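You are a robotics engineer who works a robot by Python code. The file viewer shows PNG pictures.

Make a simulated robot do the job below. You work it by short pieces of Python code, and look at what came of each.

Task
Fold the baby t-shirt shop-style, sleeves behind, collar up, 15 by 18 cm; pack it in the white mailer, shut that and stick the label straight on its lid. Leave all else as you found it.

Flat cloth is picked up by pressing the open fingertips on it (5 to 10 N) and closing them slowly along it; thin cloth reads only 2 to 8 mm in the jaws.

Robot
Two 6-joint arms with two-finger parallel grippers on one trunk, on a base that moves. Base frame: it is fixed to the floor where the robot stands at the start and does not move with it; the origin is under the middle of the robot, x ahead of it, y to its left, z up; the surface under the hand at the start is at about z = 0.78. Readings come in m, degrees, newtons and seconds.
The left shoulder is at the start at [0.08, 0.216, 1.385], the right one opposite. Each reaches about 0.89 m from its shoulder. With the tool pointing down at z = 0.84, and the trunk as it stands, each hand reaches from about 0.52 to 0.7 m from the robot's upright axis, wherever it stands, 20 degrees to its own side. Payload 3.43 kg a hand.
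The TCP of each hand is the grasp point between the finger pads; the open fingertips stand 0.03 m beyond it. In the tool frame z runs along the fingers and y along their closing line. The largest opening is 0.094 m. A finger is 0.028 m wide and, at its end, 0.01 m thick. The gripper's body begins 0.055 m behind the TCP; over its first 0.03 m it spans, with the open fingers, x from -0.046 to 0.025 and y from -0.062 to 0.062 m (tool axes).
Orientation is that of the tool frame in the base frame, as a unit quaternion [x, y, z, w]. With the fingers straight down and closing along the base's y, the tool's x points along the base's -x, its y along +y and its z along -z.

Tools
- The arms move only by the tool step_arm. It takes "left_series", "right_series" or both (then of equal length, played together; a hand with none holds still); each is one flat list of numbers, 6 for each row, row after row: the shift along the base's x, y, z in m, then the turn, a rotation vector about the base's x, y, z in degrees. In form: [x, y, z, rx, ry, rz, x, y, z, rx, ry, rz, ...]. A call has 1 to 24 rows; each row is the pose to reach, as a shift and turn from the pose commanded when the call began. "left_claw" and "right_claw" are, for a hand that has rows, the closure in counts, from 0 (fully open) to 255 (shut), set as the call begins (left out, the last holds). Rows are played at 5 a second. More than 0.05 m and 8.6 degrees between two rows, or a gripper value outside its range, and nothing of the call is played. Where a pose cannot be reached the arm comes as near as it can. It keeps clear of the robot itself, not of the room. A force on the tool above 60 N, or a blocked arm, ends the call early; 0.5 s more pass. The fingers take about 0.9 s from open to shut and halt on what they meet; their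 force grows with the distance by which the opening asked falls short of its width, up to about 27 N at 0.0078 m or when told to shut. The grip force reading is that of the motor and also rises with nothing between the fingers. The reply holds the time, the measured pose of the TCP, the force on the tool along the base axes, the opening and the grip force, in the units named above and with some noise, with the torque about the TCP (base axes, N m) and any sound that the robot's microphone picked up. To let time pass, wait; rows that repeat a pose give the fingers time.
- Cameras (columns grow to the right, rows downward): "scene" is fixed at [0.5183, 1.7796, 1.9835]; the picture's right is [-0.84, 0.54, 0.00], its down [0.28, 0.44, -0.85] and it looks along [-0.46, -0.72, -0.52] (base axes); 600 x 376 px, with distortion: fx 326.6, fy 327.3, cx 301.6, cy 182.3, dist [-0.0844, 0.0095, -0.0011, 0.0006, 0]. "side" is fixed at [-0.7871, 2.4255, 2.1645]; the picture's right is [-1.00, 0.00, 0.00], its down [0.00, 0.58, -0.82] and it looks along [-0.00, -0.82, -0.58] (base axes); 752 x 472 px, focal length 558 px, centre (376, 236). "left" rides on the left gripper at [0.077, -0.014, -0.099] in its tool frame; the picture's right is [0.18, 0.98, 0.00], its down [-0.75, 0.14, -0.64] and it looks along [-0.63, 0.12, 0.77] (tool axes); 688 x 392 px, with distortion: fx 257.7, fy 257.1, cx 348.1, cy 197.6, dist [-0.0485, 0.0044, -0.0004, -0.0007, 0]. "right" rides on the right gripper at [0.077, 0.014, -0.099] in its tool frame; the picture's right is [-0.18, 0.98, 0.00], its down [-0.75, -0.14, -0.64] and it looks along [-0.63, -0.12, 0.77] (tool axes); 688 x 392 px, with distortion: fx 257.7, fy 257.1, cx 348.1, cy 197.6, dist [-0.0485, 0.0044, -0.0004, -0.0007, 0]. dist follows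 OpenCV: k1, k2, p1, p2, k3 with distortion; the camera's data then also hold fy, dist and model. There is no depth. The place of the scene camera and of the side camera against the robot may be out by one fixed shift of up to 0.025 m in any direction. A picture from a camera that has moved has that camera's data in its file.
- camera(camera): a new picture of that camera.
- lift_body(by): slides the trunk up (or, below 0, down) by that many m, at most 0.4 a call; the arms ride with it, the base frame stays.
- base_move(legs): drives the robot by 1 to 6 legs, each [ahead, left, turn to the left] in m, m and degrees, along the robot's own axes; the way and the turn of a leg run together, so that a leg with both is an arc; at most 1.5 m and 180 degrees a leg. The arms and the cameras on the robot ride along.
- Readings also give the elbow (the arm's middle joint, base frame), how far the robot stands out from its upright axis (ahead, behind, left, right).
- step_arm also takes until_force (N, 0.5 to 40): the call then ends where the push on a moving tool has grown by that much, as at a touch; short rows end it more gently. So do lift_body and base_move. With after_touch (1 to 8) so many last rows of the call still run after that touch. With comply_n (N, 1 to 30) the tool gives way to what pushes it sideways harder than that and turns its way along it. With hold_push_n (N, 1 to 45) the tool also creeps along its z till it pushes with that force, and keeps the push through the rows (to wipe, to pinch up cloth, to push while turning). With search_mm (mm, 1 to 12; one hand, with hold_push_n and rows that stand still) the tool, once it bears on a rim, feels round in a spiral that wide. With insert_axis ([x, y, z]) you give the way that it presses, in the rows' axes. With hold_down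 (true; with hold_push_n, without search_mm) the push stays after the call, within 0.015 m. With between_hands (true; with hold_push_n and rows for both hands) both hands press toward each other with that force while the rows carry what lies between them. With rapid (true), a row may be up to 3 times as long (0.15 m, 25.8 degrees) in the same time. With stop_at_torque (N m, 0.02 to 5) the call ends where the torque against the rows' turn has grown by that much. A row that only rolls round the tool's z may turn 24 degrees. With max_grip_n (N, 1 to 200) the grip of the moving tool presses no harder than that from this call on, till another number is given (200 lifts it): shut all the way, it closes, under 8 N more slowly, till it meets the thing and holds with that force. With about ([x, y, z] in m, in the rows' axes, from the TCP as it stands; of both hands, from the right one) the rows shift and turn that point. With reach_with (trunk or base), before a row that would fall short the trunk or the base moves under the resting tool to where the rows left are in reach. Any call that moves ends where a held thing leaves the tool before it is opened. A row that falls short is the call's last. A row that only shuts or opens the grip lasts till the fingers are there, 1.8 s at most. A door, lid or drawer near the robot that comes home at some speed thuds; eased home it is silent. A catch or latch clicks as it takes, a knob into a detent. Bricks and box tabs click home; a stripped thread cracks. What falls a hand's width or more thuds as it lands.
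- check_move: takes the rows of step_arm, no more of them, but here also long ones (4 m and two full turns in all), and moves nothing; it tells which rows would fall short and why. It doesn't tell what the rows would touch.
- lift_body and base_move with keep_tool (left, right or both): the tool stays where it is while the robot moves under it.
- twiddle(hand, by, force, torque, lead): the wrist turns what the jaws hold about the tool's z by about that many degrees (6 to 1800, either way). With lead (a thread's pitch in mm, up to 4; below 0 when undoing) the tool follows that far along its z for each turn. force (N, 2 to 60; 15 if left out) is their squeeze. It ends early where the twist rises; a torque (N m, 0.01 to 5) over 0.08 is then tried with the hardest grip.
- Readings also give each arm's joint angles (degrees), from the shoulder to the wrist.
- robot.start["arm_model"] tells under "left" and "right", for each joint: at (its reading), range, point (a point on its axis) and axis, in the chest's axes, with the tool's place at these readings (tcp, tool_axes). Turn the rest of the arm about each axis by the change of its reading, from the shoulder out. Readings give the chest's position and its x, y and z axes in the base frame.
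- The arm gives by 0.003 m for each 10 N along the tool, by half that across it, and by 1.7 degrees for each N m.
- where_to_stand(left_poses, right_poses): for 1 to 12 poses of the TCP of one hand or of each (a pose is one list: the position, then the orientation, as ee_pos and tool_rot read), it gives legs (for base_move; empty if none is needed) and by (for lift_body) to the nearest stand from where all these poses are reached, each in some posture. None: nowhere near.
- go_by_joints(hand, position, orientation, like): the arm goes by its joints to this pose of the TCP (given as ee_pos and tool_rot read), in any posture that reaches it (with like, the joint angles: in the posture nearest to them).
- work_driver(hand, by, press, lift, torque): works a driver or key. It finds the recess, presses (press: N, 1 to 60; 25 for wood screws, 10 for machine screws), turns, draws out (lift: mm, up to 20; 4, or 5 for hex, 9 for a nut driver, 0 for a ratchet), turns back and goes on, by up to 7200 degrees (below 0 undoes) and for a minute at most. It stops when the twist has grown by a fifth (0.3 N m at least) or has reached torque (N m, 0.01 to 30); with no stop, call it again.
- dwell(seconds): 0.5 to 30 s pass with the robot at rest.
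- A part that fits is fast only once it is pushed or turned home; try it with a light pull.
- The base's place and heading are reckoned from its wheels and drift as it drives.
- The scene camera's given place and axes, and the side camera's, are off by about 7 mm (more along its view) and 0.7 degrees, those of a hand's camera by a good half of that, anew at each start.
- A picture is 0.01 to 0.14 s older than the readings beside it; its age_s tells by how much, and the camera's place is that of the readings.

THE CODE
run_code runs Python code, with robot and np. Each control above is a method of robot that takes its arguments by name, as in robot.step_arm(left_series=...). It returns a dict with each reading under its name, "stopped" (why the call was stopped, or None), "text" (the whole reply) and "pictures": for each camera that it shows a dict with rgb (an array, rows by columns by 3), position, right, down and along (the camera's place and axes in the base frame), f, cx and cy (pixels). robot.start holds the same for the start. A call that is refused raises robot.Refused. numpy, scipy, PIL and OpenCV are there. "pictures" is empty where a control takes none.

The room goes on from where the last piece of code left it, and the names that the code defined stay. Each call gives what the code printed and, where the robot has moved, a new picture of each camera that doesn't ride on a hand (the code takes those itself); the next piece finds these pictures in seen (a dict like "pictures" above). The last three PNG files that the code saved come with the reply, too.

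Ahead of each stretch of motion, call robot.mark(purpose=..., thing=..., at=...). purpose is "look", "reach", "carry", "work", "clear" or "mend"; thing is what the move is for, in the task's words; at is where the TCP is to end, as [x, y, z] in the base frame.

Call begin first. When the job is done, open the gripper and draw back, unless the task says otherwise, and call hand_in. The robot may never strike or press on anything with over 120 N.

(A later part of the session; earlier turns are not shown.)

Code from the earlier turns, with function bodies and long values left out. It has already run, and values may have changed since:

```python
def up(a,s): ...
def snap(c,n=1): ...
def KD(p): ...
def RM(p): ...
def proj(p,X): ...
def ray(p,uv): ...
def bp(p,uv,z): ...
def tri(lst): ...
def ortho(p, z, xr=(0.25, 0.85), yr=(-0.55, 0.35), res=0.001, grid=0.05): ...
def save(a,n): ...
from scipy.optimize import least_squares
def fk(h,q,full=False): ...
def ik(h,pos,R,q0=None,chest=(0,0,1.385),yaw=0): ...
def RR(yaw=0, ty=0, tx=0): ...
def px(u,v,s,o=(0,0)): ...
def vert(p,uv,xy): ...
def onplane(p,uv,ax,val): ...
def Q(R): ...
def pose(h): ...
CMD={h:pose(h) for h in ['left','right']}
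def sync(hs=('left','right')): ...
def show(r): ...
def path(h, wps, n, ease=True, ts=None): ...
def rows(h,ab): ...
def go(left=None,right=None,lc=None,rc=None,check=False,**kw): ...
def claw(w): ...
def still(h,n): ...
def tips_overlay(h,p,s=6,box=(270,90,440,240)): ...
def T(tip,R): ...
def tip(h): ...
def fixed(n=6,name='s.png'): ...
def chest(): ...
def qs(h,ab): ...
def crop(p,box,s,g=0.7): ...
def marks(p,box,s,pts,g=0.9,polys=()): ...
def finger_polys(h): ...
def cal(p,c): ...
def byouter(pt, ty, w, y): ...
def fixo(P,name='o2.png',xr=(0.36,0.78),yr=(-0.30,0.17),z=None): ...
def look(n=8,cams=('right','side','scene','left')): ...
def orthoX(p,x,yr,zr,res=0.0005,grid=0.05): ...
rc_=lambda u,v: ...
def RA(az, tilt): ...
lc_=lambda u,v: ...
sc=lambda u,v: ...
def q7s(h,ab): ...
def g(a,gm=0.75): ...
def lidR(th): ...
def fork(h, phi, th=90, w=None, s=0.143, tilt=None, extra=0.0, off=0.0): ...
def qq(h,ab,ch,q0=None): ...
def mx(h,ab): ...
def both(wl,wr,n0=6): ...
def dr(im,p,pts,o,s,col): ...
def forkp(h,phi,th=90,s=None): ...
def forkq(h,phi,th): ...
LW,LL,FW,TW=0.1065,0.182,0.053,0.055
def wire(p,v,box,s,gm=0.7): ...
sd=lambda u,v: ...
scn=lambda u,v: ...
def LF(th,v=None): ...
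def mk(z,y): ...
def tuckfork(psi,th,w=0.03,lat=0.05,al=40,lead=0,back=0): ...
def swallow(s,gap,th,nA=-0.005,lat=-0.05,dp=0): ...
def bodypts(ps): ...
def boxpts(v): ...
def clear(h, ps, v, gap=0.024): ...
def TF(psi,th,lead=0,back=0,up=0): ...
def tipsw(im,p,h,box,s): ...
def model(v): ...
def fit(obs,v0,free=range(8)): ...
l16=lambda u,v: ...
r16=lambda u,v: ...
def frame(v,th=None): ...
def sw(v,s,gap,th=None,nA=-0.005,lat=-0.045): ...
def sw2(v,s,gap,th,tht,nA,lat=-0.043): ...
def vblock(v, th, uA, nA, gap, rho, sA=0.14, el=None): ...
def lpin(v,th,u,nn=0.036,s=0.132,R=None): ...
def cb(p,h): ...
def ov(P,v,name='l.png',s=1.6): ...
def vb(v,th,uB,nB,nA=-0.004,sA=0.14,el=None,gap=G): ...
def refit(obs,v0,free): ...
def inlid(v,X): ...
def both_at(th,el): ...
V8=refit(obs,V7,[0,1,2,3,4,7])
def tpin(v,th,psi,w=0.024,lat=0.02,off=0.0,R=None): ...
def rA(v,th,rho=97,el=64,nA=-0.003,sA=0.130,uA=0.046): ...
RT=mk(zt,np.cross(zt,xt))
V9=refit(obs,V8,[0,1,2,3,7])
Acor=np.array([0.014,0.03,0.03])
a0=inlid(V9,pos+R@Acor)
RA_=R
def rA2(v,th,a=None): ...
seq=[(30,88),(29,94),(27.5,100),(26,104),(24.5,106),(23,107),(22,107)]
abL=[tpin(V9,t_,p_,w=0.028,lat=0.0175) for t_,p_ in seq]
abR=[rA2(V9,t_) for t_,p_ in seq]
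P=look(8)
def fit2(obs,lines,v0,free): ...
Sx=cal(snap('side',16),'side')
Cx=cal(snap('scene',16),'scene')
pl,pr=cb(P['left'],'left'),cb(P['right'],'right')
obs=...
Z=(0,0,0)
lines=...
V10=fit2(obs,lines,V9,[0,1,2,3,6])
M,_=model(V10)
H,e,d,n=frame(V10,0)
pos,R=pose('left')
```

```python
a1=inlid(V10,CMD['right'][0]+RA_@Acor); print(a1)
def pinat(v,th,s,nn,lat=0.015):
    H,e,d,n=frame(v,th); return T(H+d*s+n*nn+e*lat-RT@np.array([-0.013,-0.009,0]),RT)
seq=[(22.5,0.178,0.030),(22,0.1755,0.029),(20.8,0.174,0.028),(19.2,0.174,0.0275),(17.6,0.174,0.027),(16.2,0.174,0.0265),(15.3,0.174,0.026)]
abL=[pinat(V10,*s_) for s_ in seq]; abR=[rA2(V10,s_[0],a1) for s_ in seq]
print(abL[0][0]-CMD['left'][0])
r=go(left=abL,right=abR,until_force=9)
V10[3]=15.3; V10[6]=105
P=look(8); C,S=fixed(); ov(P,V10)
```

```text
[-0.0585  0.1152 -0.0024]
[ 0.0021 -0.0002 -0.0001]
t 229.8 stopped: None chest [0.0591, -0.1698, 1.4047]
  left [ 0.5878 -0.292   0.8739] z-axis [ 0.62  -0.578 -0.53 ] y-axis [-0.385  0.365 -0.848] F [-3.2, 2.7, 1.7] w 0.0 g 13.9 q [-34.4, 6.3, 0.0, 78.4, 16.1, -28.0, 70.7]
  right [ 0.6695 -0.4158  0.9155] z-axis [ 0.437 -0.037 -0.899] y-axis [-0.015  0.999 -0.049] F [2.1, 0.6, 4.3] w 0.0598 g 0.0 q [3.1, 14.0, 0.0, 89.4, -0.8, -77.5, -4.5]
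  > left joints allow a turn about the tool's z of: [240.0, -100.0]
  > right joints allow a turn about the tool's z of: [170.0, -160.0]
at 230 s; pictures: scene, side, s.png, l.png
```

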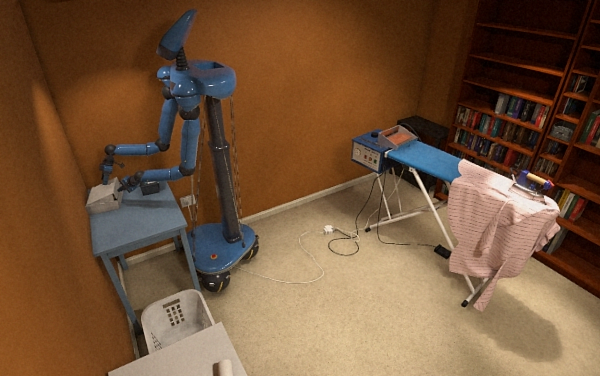

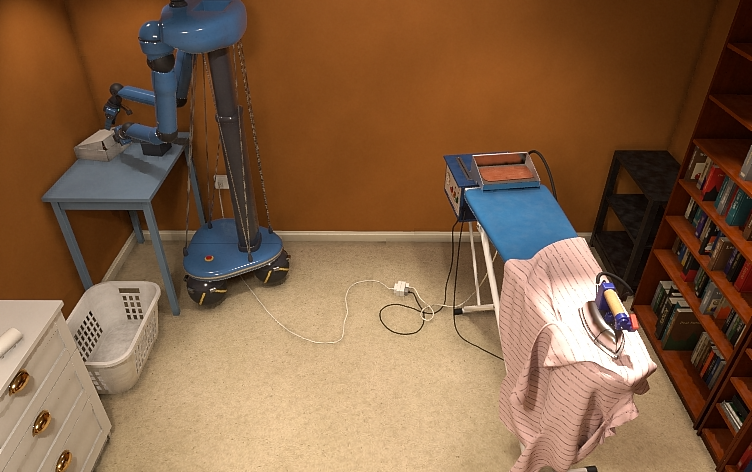

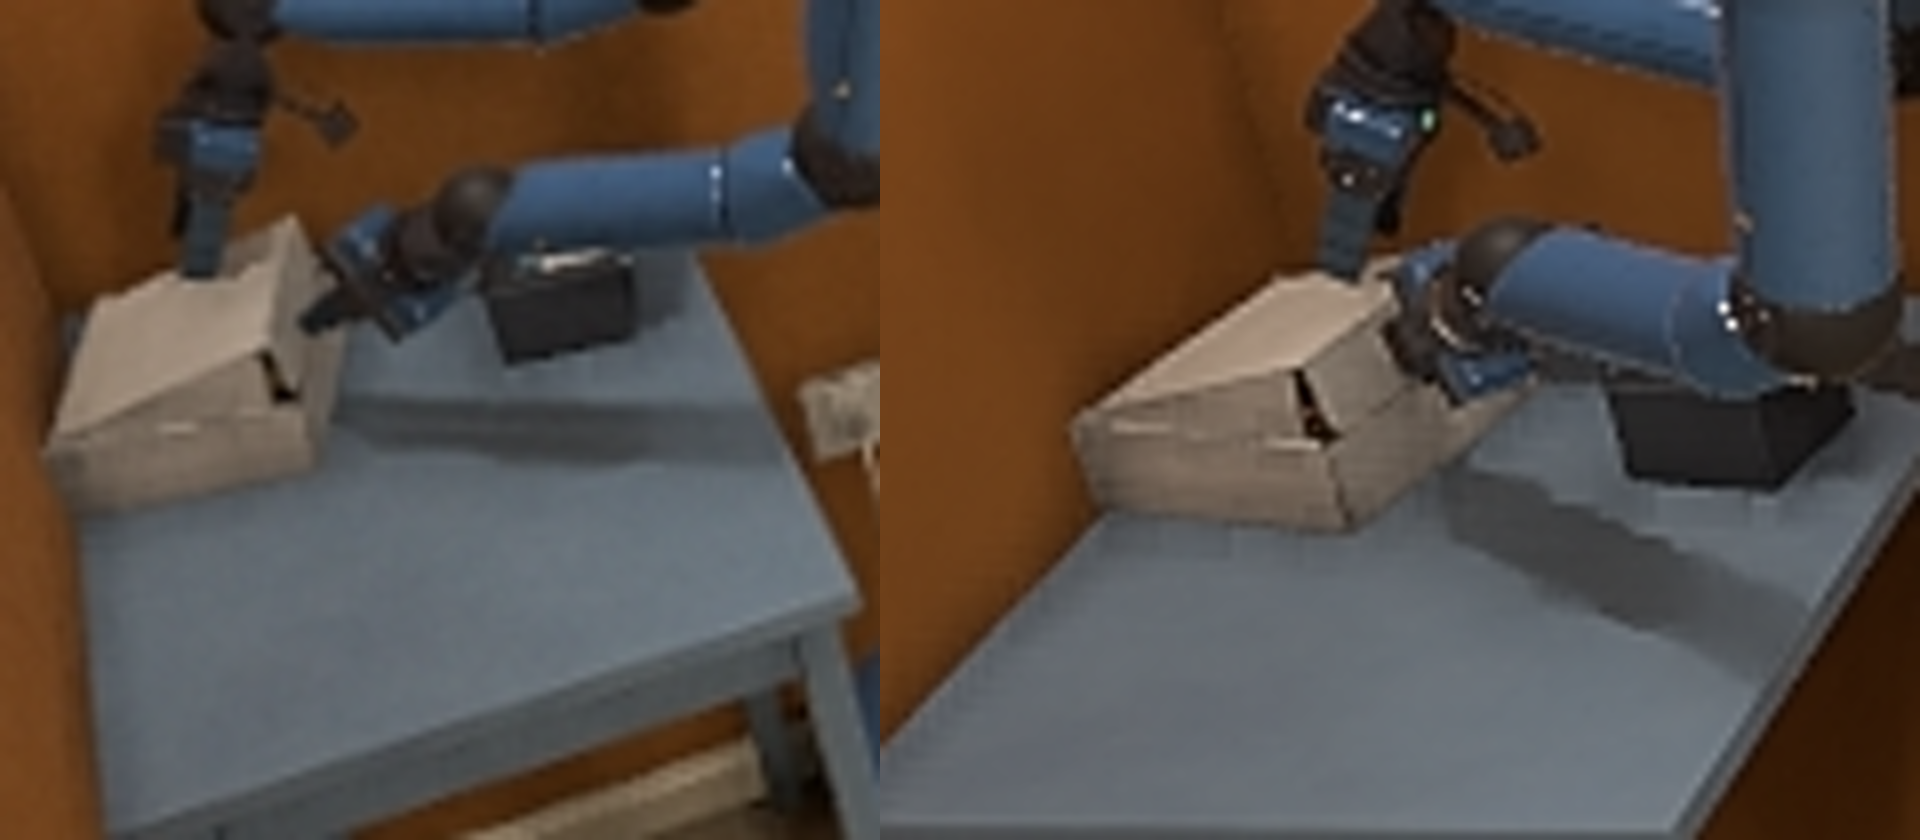

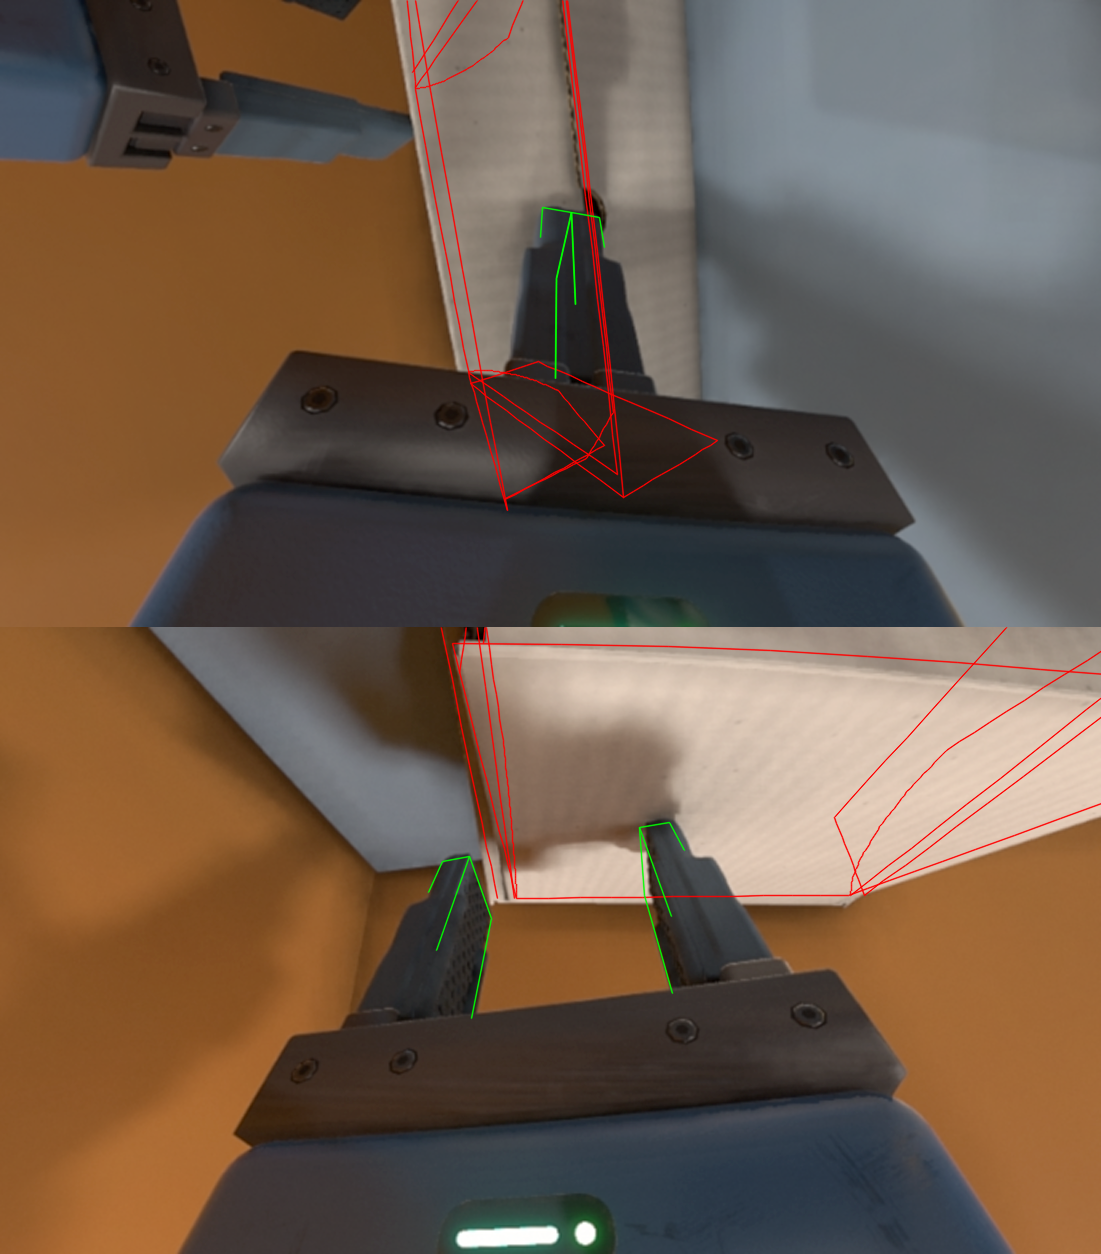

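```python
import inspect
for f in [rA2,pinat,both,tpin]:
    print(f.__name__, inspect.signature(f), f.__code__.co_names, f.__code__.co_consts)
Pq=look(); ov(Pq,V10,'o.png'); C,S=fixed()
```

```text
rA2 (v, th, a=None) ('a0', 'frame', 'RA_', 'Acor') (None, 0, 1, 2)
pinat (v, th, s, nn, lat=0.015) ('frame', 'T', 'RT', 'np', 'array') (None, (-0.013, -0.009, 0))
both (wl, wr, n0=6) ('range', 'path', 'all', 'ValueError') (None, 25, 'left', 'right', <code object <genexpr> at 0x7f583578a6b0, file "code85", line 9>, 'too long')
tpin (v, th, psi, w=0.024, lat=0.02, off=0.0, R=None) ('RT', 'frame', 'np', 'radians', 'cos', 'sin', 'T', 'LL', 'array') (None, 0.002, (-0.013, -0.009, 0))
at 230 s; pictures: l.png, o.png, s.png
```

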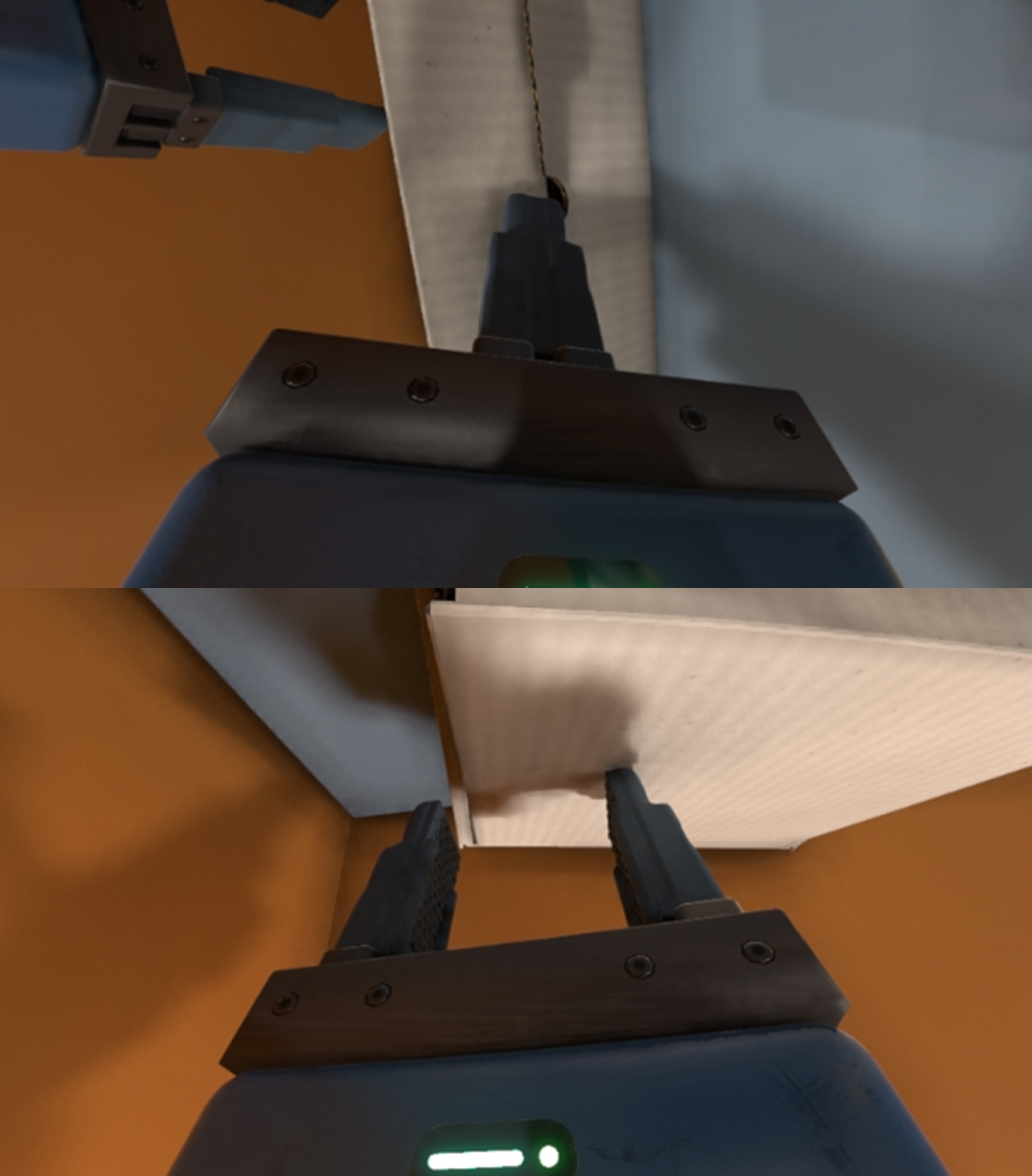

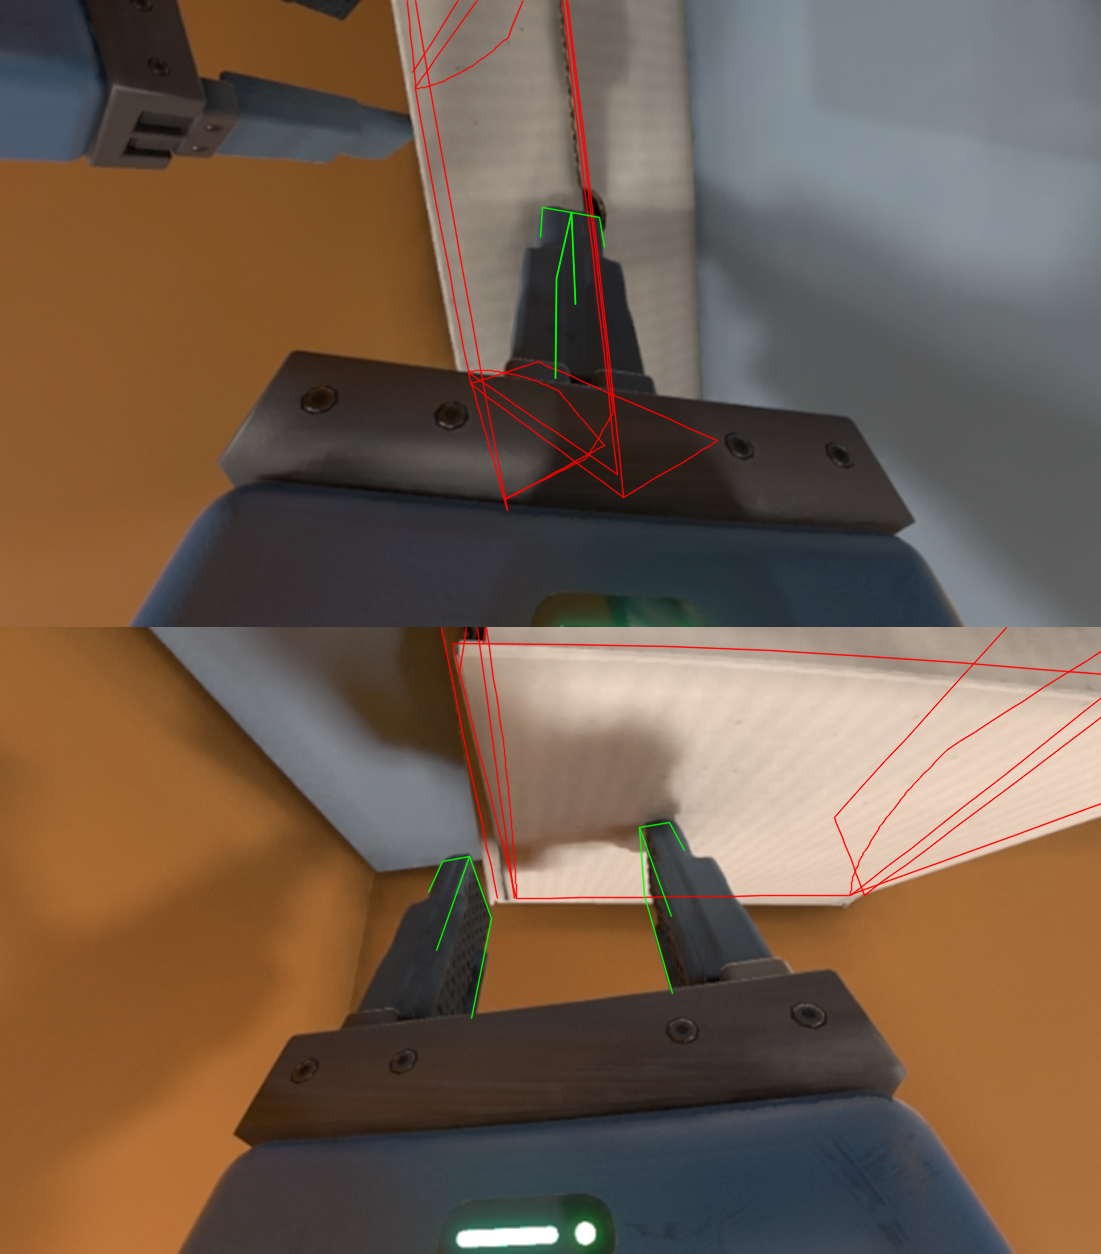

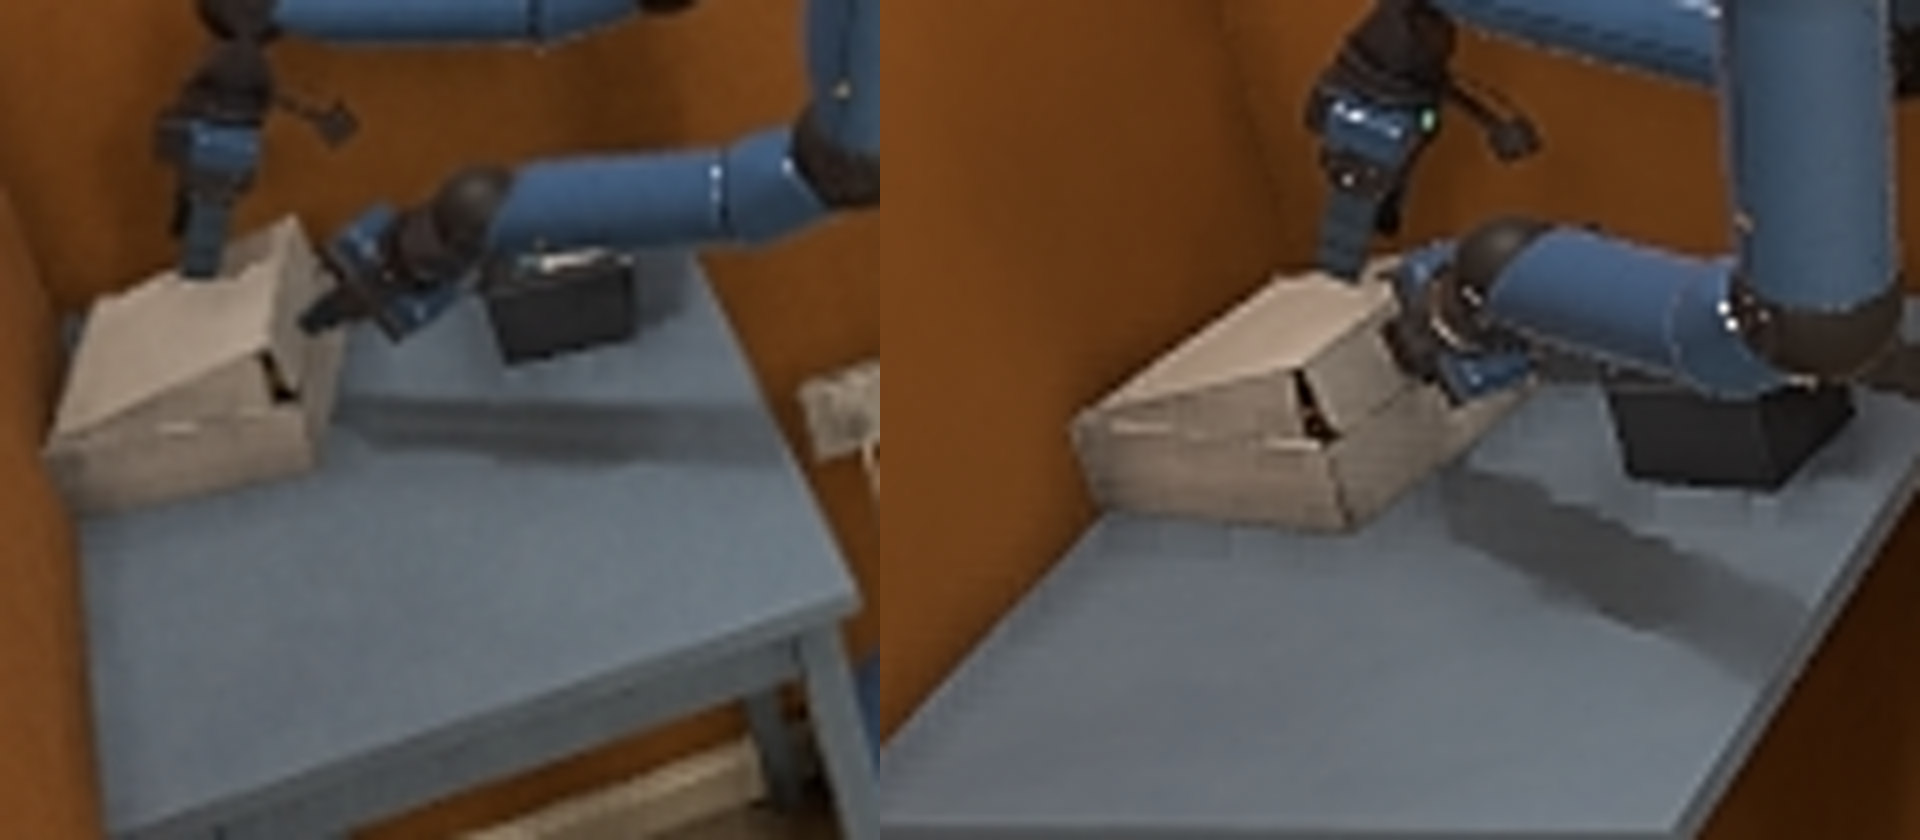

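```python
print(CMD['right'][0], rA2(V10,15.3,a1)[0], rA2(V10,11.5,a1)[0])
d=CMD['right'][0]-rA2(V10,15.3,a1)[0]
tgt=rA2(V10,11.0,a1)
robot.mark(purpose='work',thing='lid of the white mailer',at=tgt[0].tolist())
r=go(right=path('right',[(tgt[0]+d,tgt[1])],4),until_force=10)
Pq=look(); C,S=fixed()
```

```text
[ 0.6694 -0.4161  0.9124] [ 0.6694 -0.4161  0.9124] [ 0.6675 -0.4157  0.905 ]
t 230.9 stopped: None chest [0.0586, -0.1697, 1.4047]
  left [ 0.5867 -0.2919  0.8734] z-axis [ 0.618 -0.578 -0.533] y-axis [-0.387  0.367 -0.846] F [-3.9, 2.1, -0.2] w 0.0 g 13.8 q [-34.4, 6.3, 0.0, 78.4, 16.0, -28.3, 70.9]
  right [ 0.6674 -0.4154  0.9084] z-axis [ 0.437 -0.036 -0.899] y-axis [-0.014  0.999 -0.046] F [1.7, 0.6, 7.7] w 0.0598 g 0.0 q [3.2, 13.5, 0.0, 88.7, -0.6, -76.2, -4.5]
  > right joints allow a turn about the tool's z of: [170.0, -160.0]
at 231 s; pictures: scene, side, l.png, s.png
```

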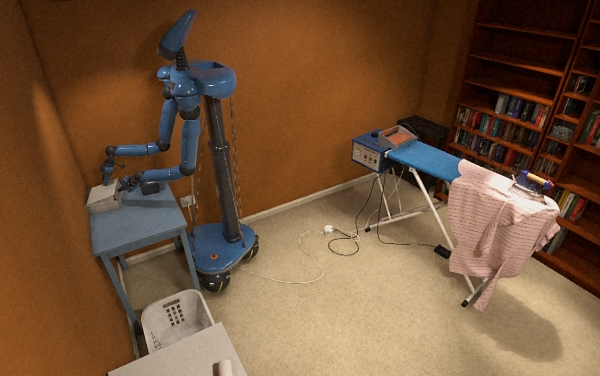

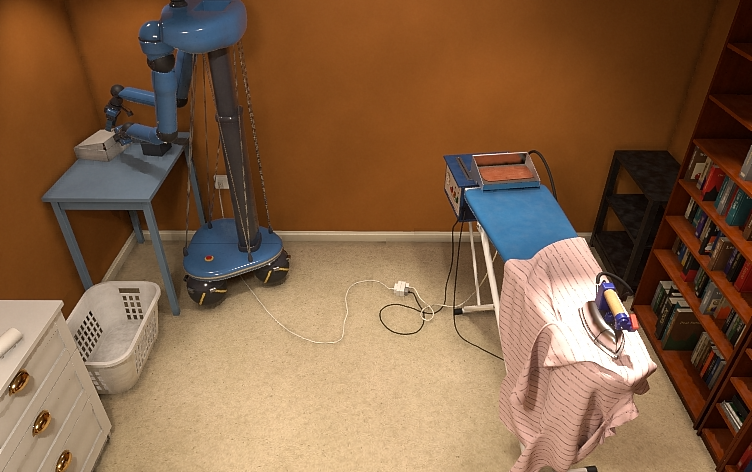

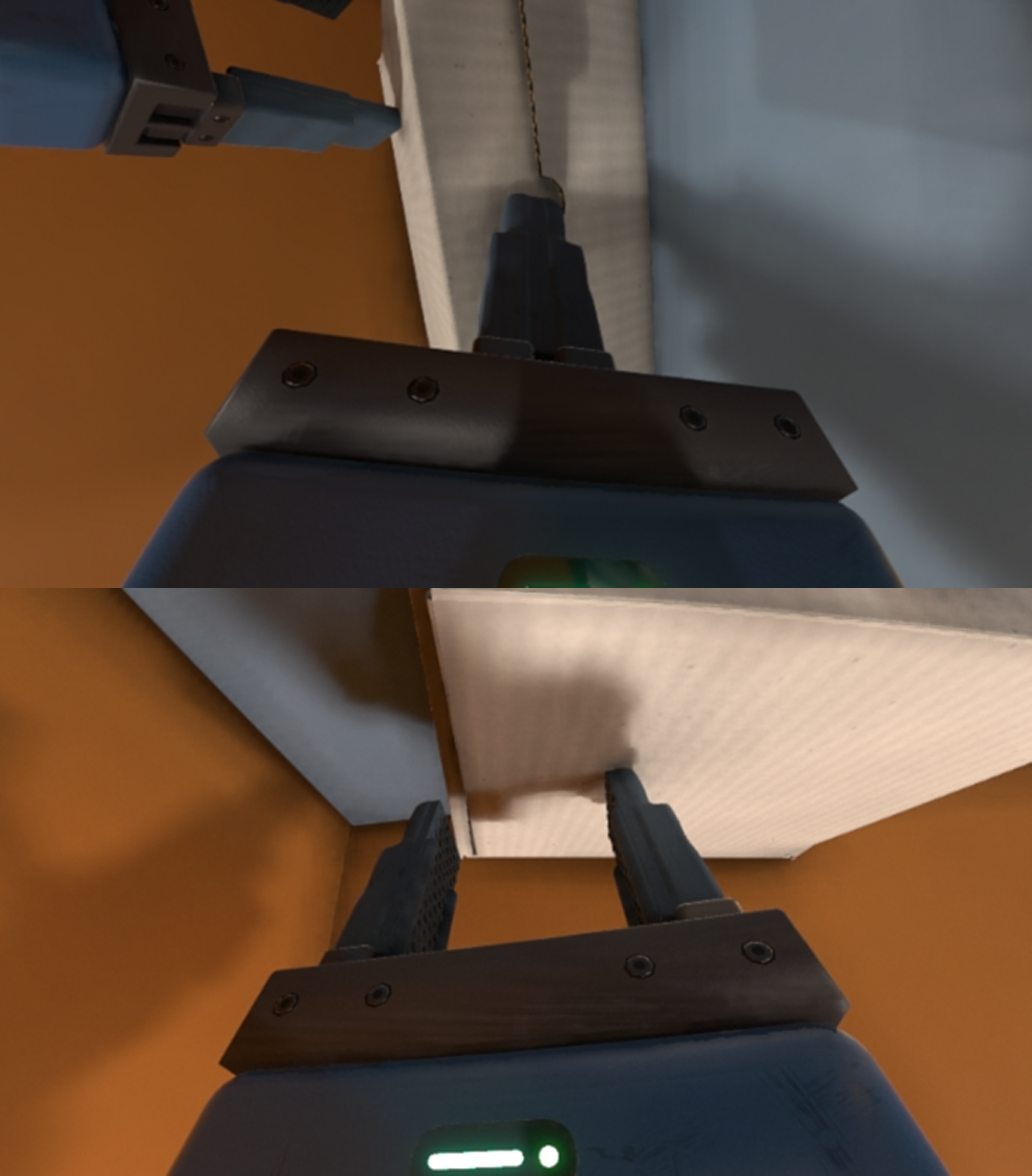

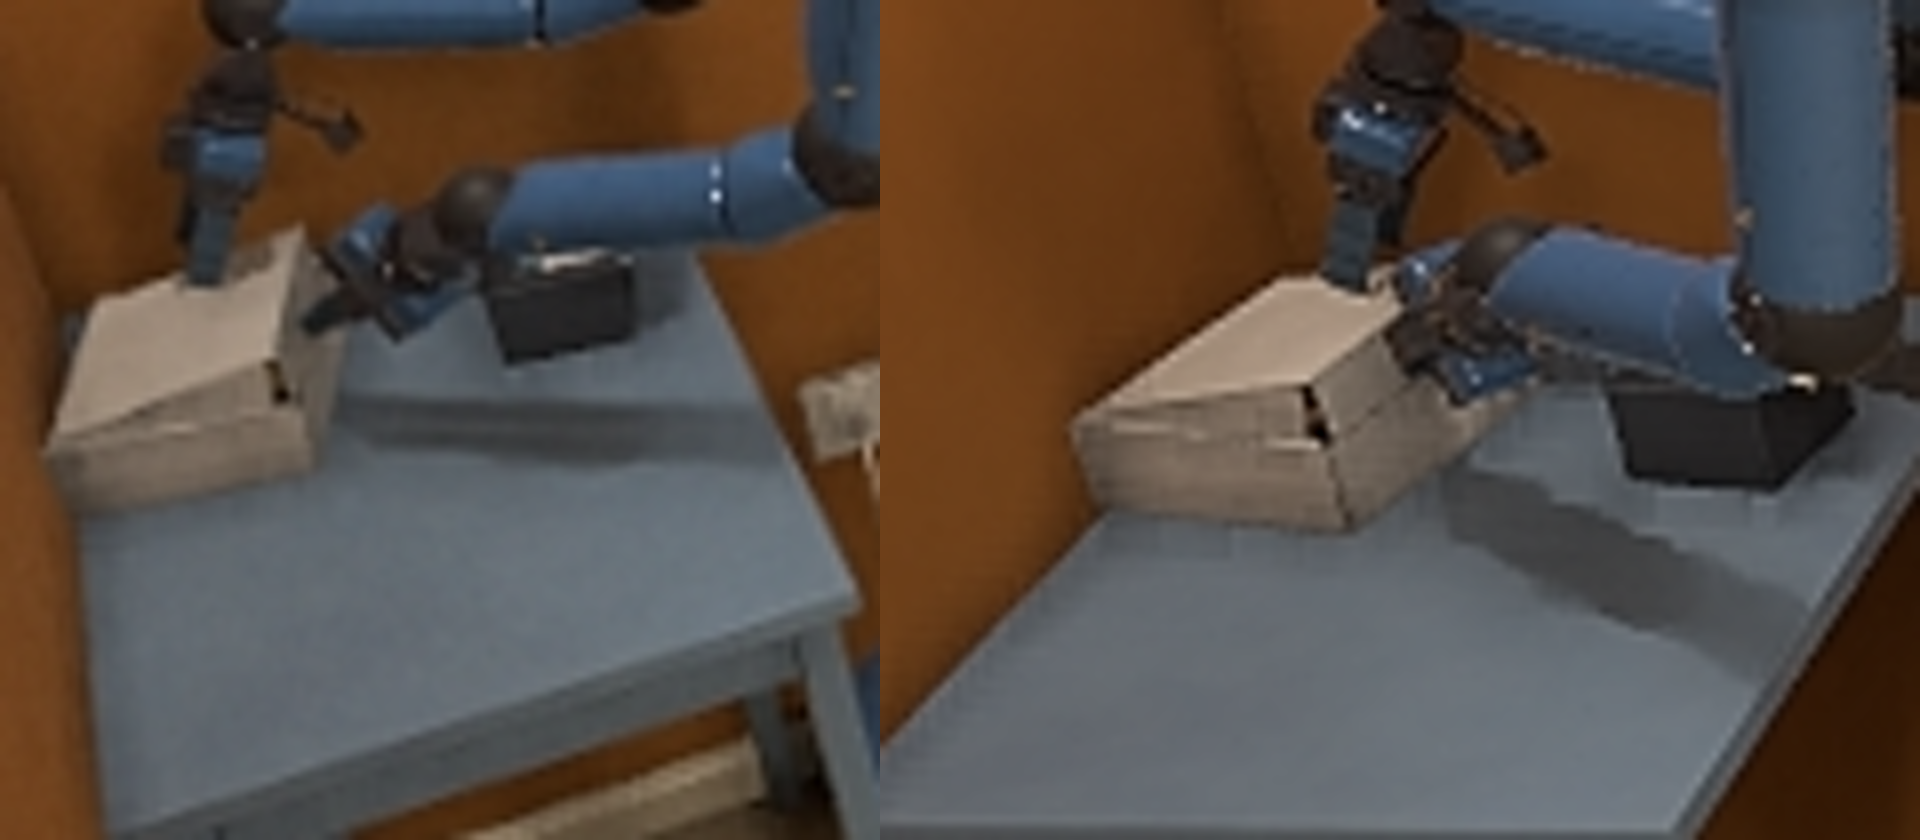

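```python
pl,Rl=CMD['left']
wl=[(pl-Rl[:,2]*0.03+np.array([0,0,0.004]),Rl),(pl-Rl[:,2]*0.07+np.array([0,0,0.025]),Rl)]
wr=[rA2(V10,10,a1),rA2(V10,2.0,a1)]
print([w[0].round(4) for w in wr], rA2(V10,0,a1)[0])
robot.mark(purpose='work',thing='lid of the white mailer',at=wr[-1][0].tolist())
L=path('left',wl,7); Rr=path('right',wr,7,ts=[0.3,1.0])
r=go(left=L,right=Rr)
print(r['text'][-400:])
Pq=look(); C,S=fixed()
```

```text
[array([ 0.6669, -0.4156,  0.902 ]), array([ 0.6649, -0.4152,  0.8861])] [ 0.6647 -0.4152  0.8821]
t 232.8 stopped: None chest [0.0592, -0.1696, 1.4047]
  left [ 0.5445 -0.2515  0.9361] z-axis [ 0.619 -0.58  -0.529] y-axis [-0.383  0.365 -0.849] F [-0.6, -0.5, 1.3] w 0.0 g 13.4 q [-32.8, -4.0, 0.0, 101.4, 13.5, -40.5, 73.8]
  right [ 0.6643 -0.4148  0.8877] z-axis [ 0.439 -0.037 -0.898] y-axis [-0.017  0.999 -0.049] F [0.4, 1.1, 4.5] w 0.06 g 0.9 q [3.0, 12.7, 0.0, 86.2, -0.8, -72.7, -4.5]
  > left joints allow a turn about the tool's z of: [240.0, -100.0]
  > right joints allow a turn about the tool's z of: [170.0, -160.0]
55, -0.391, 1.059]
left joints allow a turn about the tool's z of: [240.0, -100.0]
right joints allow a turn about the tool's z of: [170.0, -160.0]
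trunk travel left (down, up): [-0.736, 0.104]
robot x, y, heading: [0.063, -0.1738, 0.1]
stands out: [0.63, 0.39, 0.34, 0.34]
chest position: [0.0592, -0.1696, 1.4047]
chest axes: [[1.0, 0.0022, 0.0001], [-0.0022, 1.0, -0.0003], [-0.0001, 0.0003, 1.0]]
at 233 s; pictures: scene, side, l.png, s.png
```

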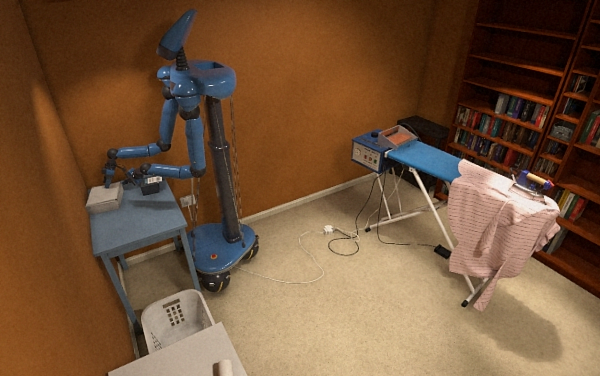

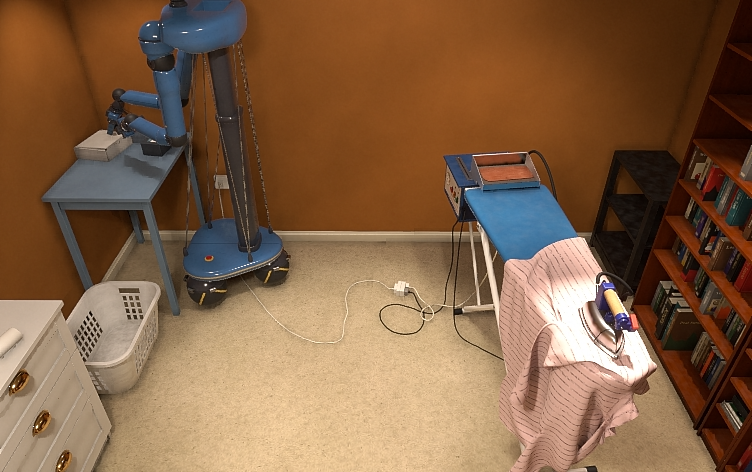

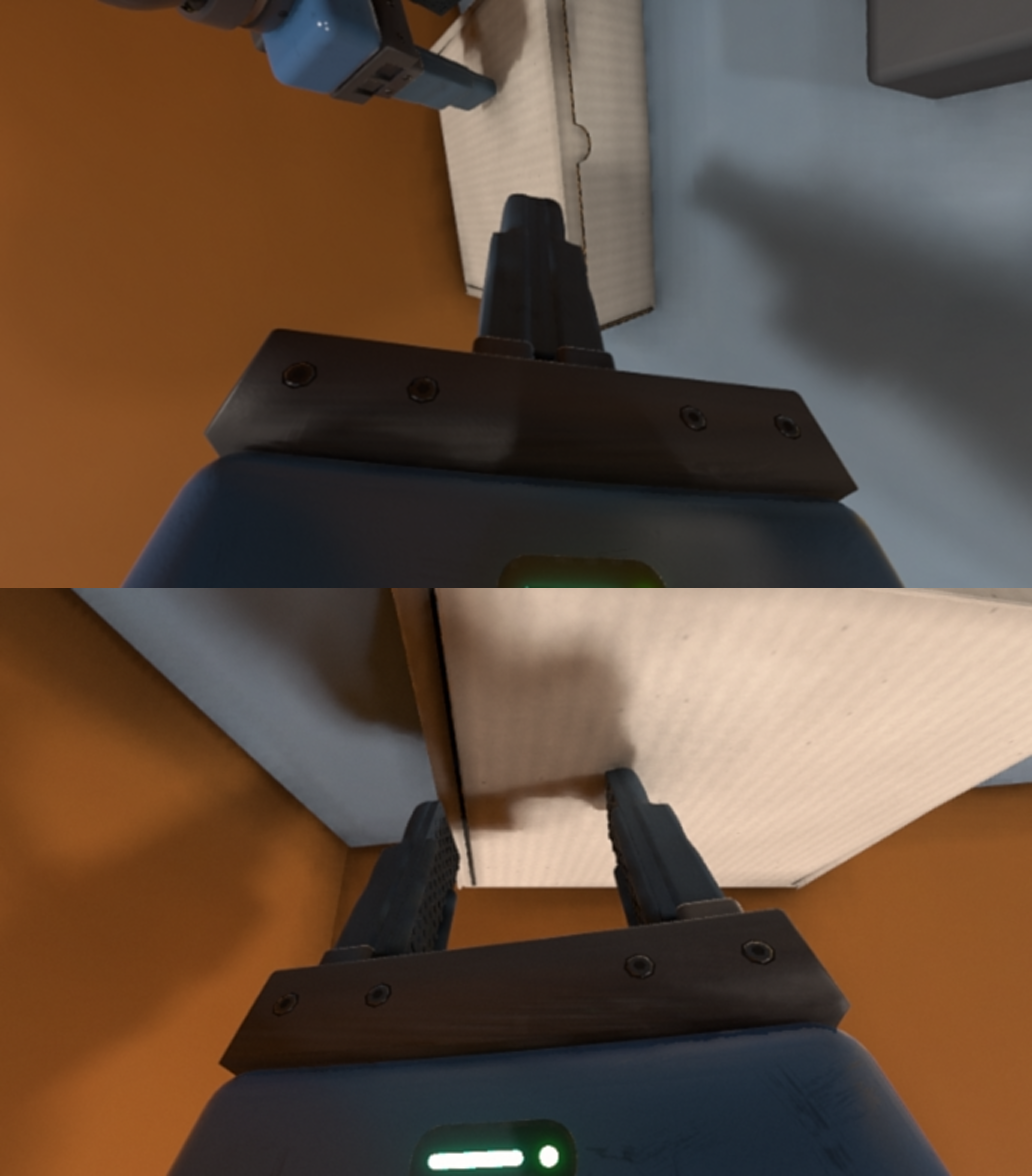

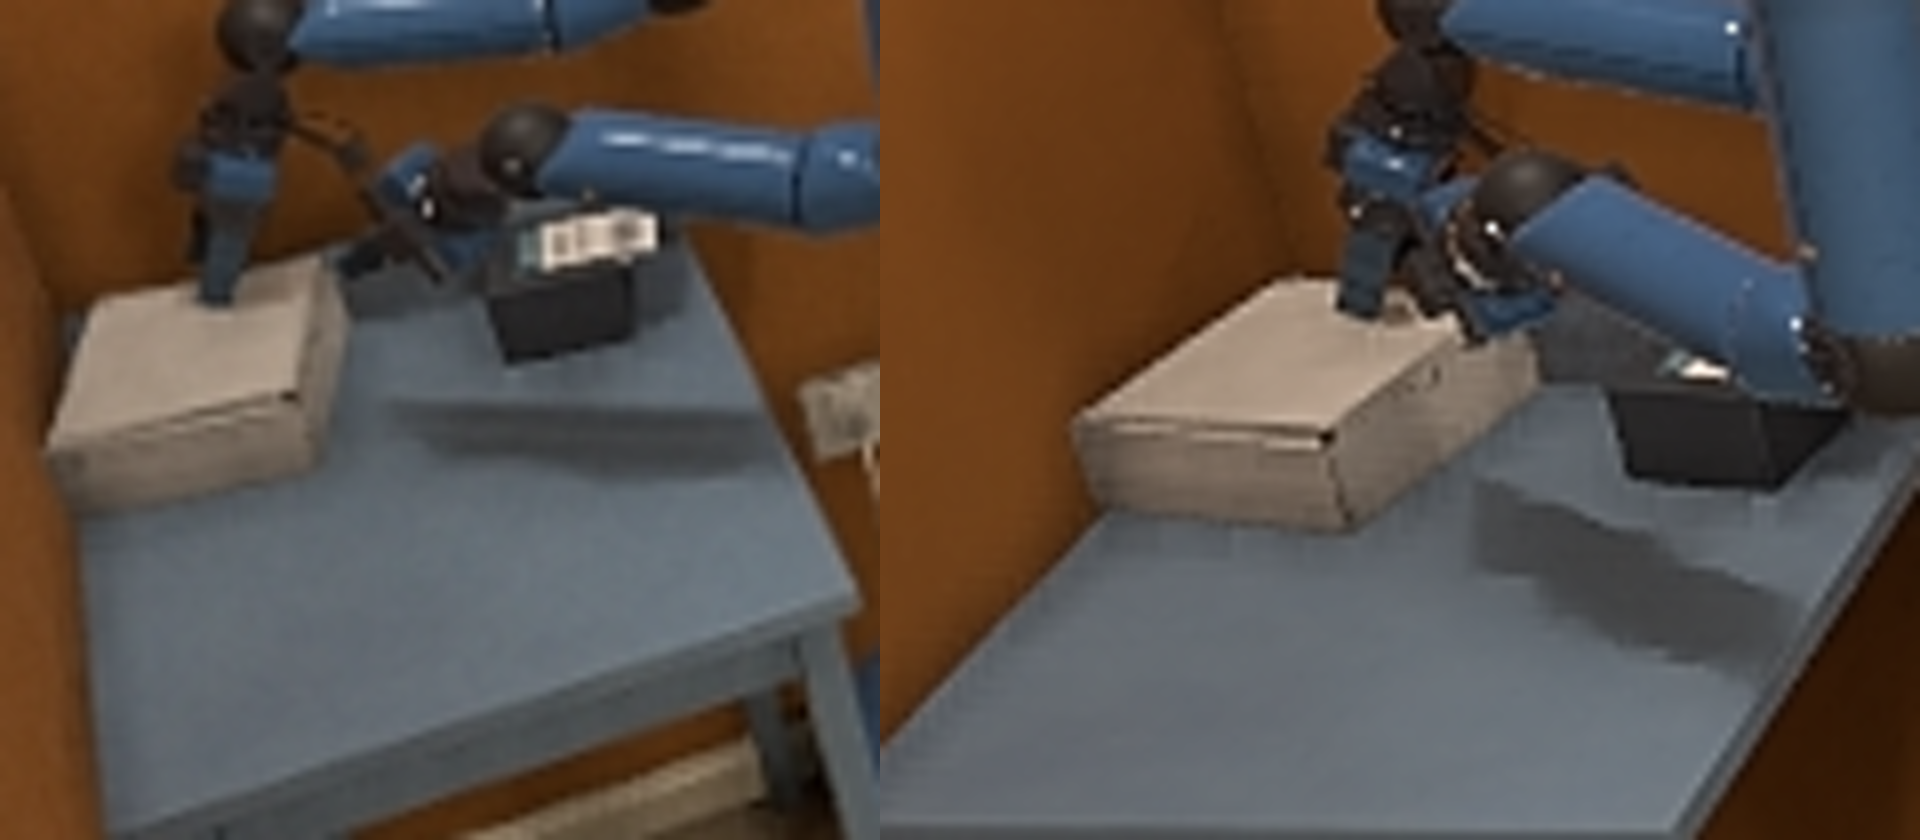

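```python
Clab=snap('scene',24); Slab=snap('side',24); Pq0=Pq
p,R=CMD['right']
robot.mark(purpose='work',thing='lid of the white mailer',at=(p+[0,0,-0.008]).tolist())
r=go(right=[(p+np.array([0,0,-0.0025*k]),R) for k in range(1,6)],until_force=8)
print(r['text'][:600])
Pq=look(); C,S=fixed()
```

```text
t 234.1 stopped: None chest [0.058, -0.1698, 1.4049]
  left [ 0.5439 -0.252   0.9366] z-axis [ 0.621 -0.579 -0.528] y-axis [-0.382  0.365 -0.849] F [-0.8, -0.5, 1.5] w 0.0 g 14.2 q [-32.8, -4.0, 0.0, 101.3, 13.5, -40.5, 73.8]
  right [ 0.6642 -0.4146  0.8779] z-axis [ 0.441 -0.037 -0.897] y-axis [-0.017  0.999 -0.049] F [-0.7, 0.2, 8.4] w 0.0598 g 0.1 q [3.0, 12.7, 0.0, 84.3, -0.8, -70.7, -4.5]
  > right joints allow a turn about the tool's z of: [170.0, -160.0]
time_s: 234.1
left_ee_pos: [0.5439, -0.252, 0.9366]
left_tool_rot: [-0.346, 0.803, -0.445, 0.195]
left_wrist_force: [-0.8, -0.5, 1.5]
left_wrist_torque: [0.05, -0.05, -0.14]
left_grip_width: 0.0
left_grasp_force: 14.2
left_joint angles: [-32.8, -4.0, 0.0, 101.3, 13.5, -40.5, 73.8]
left_elbow: [0.149, 0.039, 1.041]
right_ee_pos: [0.6642, -0.4146, 0.8779]
right_tool_rot: [-0.014, 0.974, -0.022, 0.226]
right_wrist_force: [-0.7, 0.2, 8.4]
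right_wrist_torque: [0.03, -0.09, 0.01]
right_grip_width: 0.0598
right_grasp_force: 0.1
right_joint angles: [3.0, 12.7, 0.0, 84.3, -0.8, -70.7, -4.5]
right_elbow
at 234 s; pictures: scene, side, l.png, s.png
```

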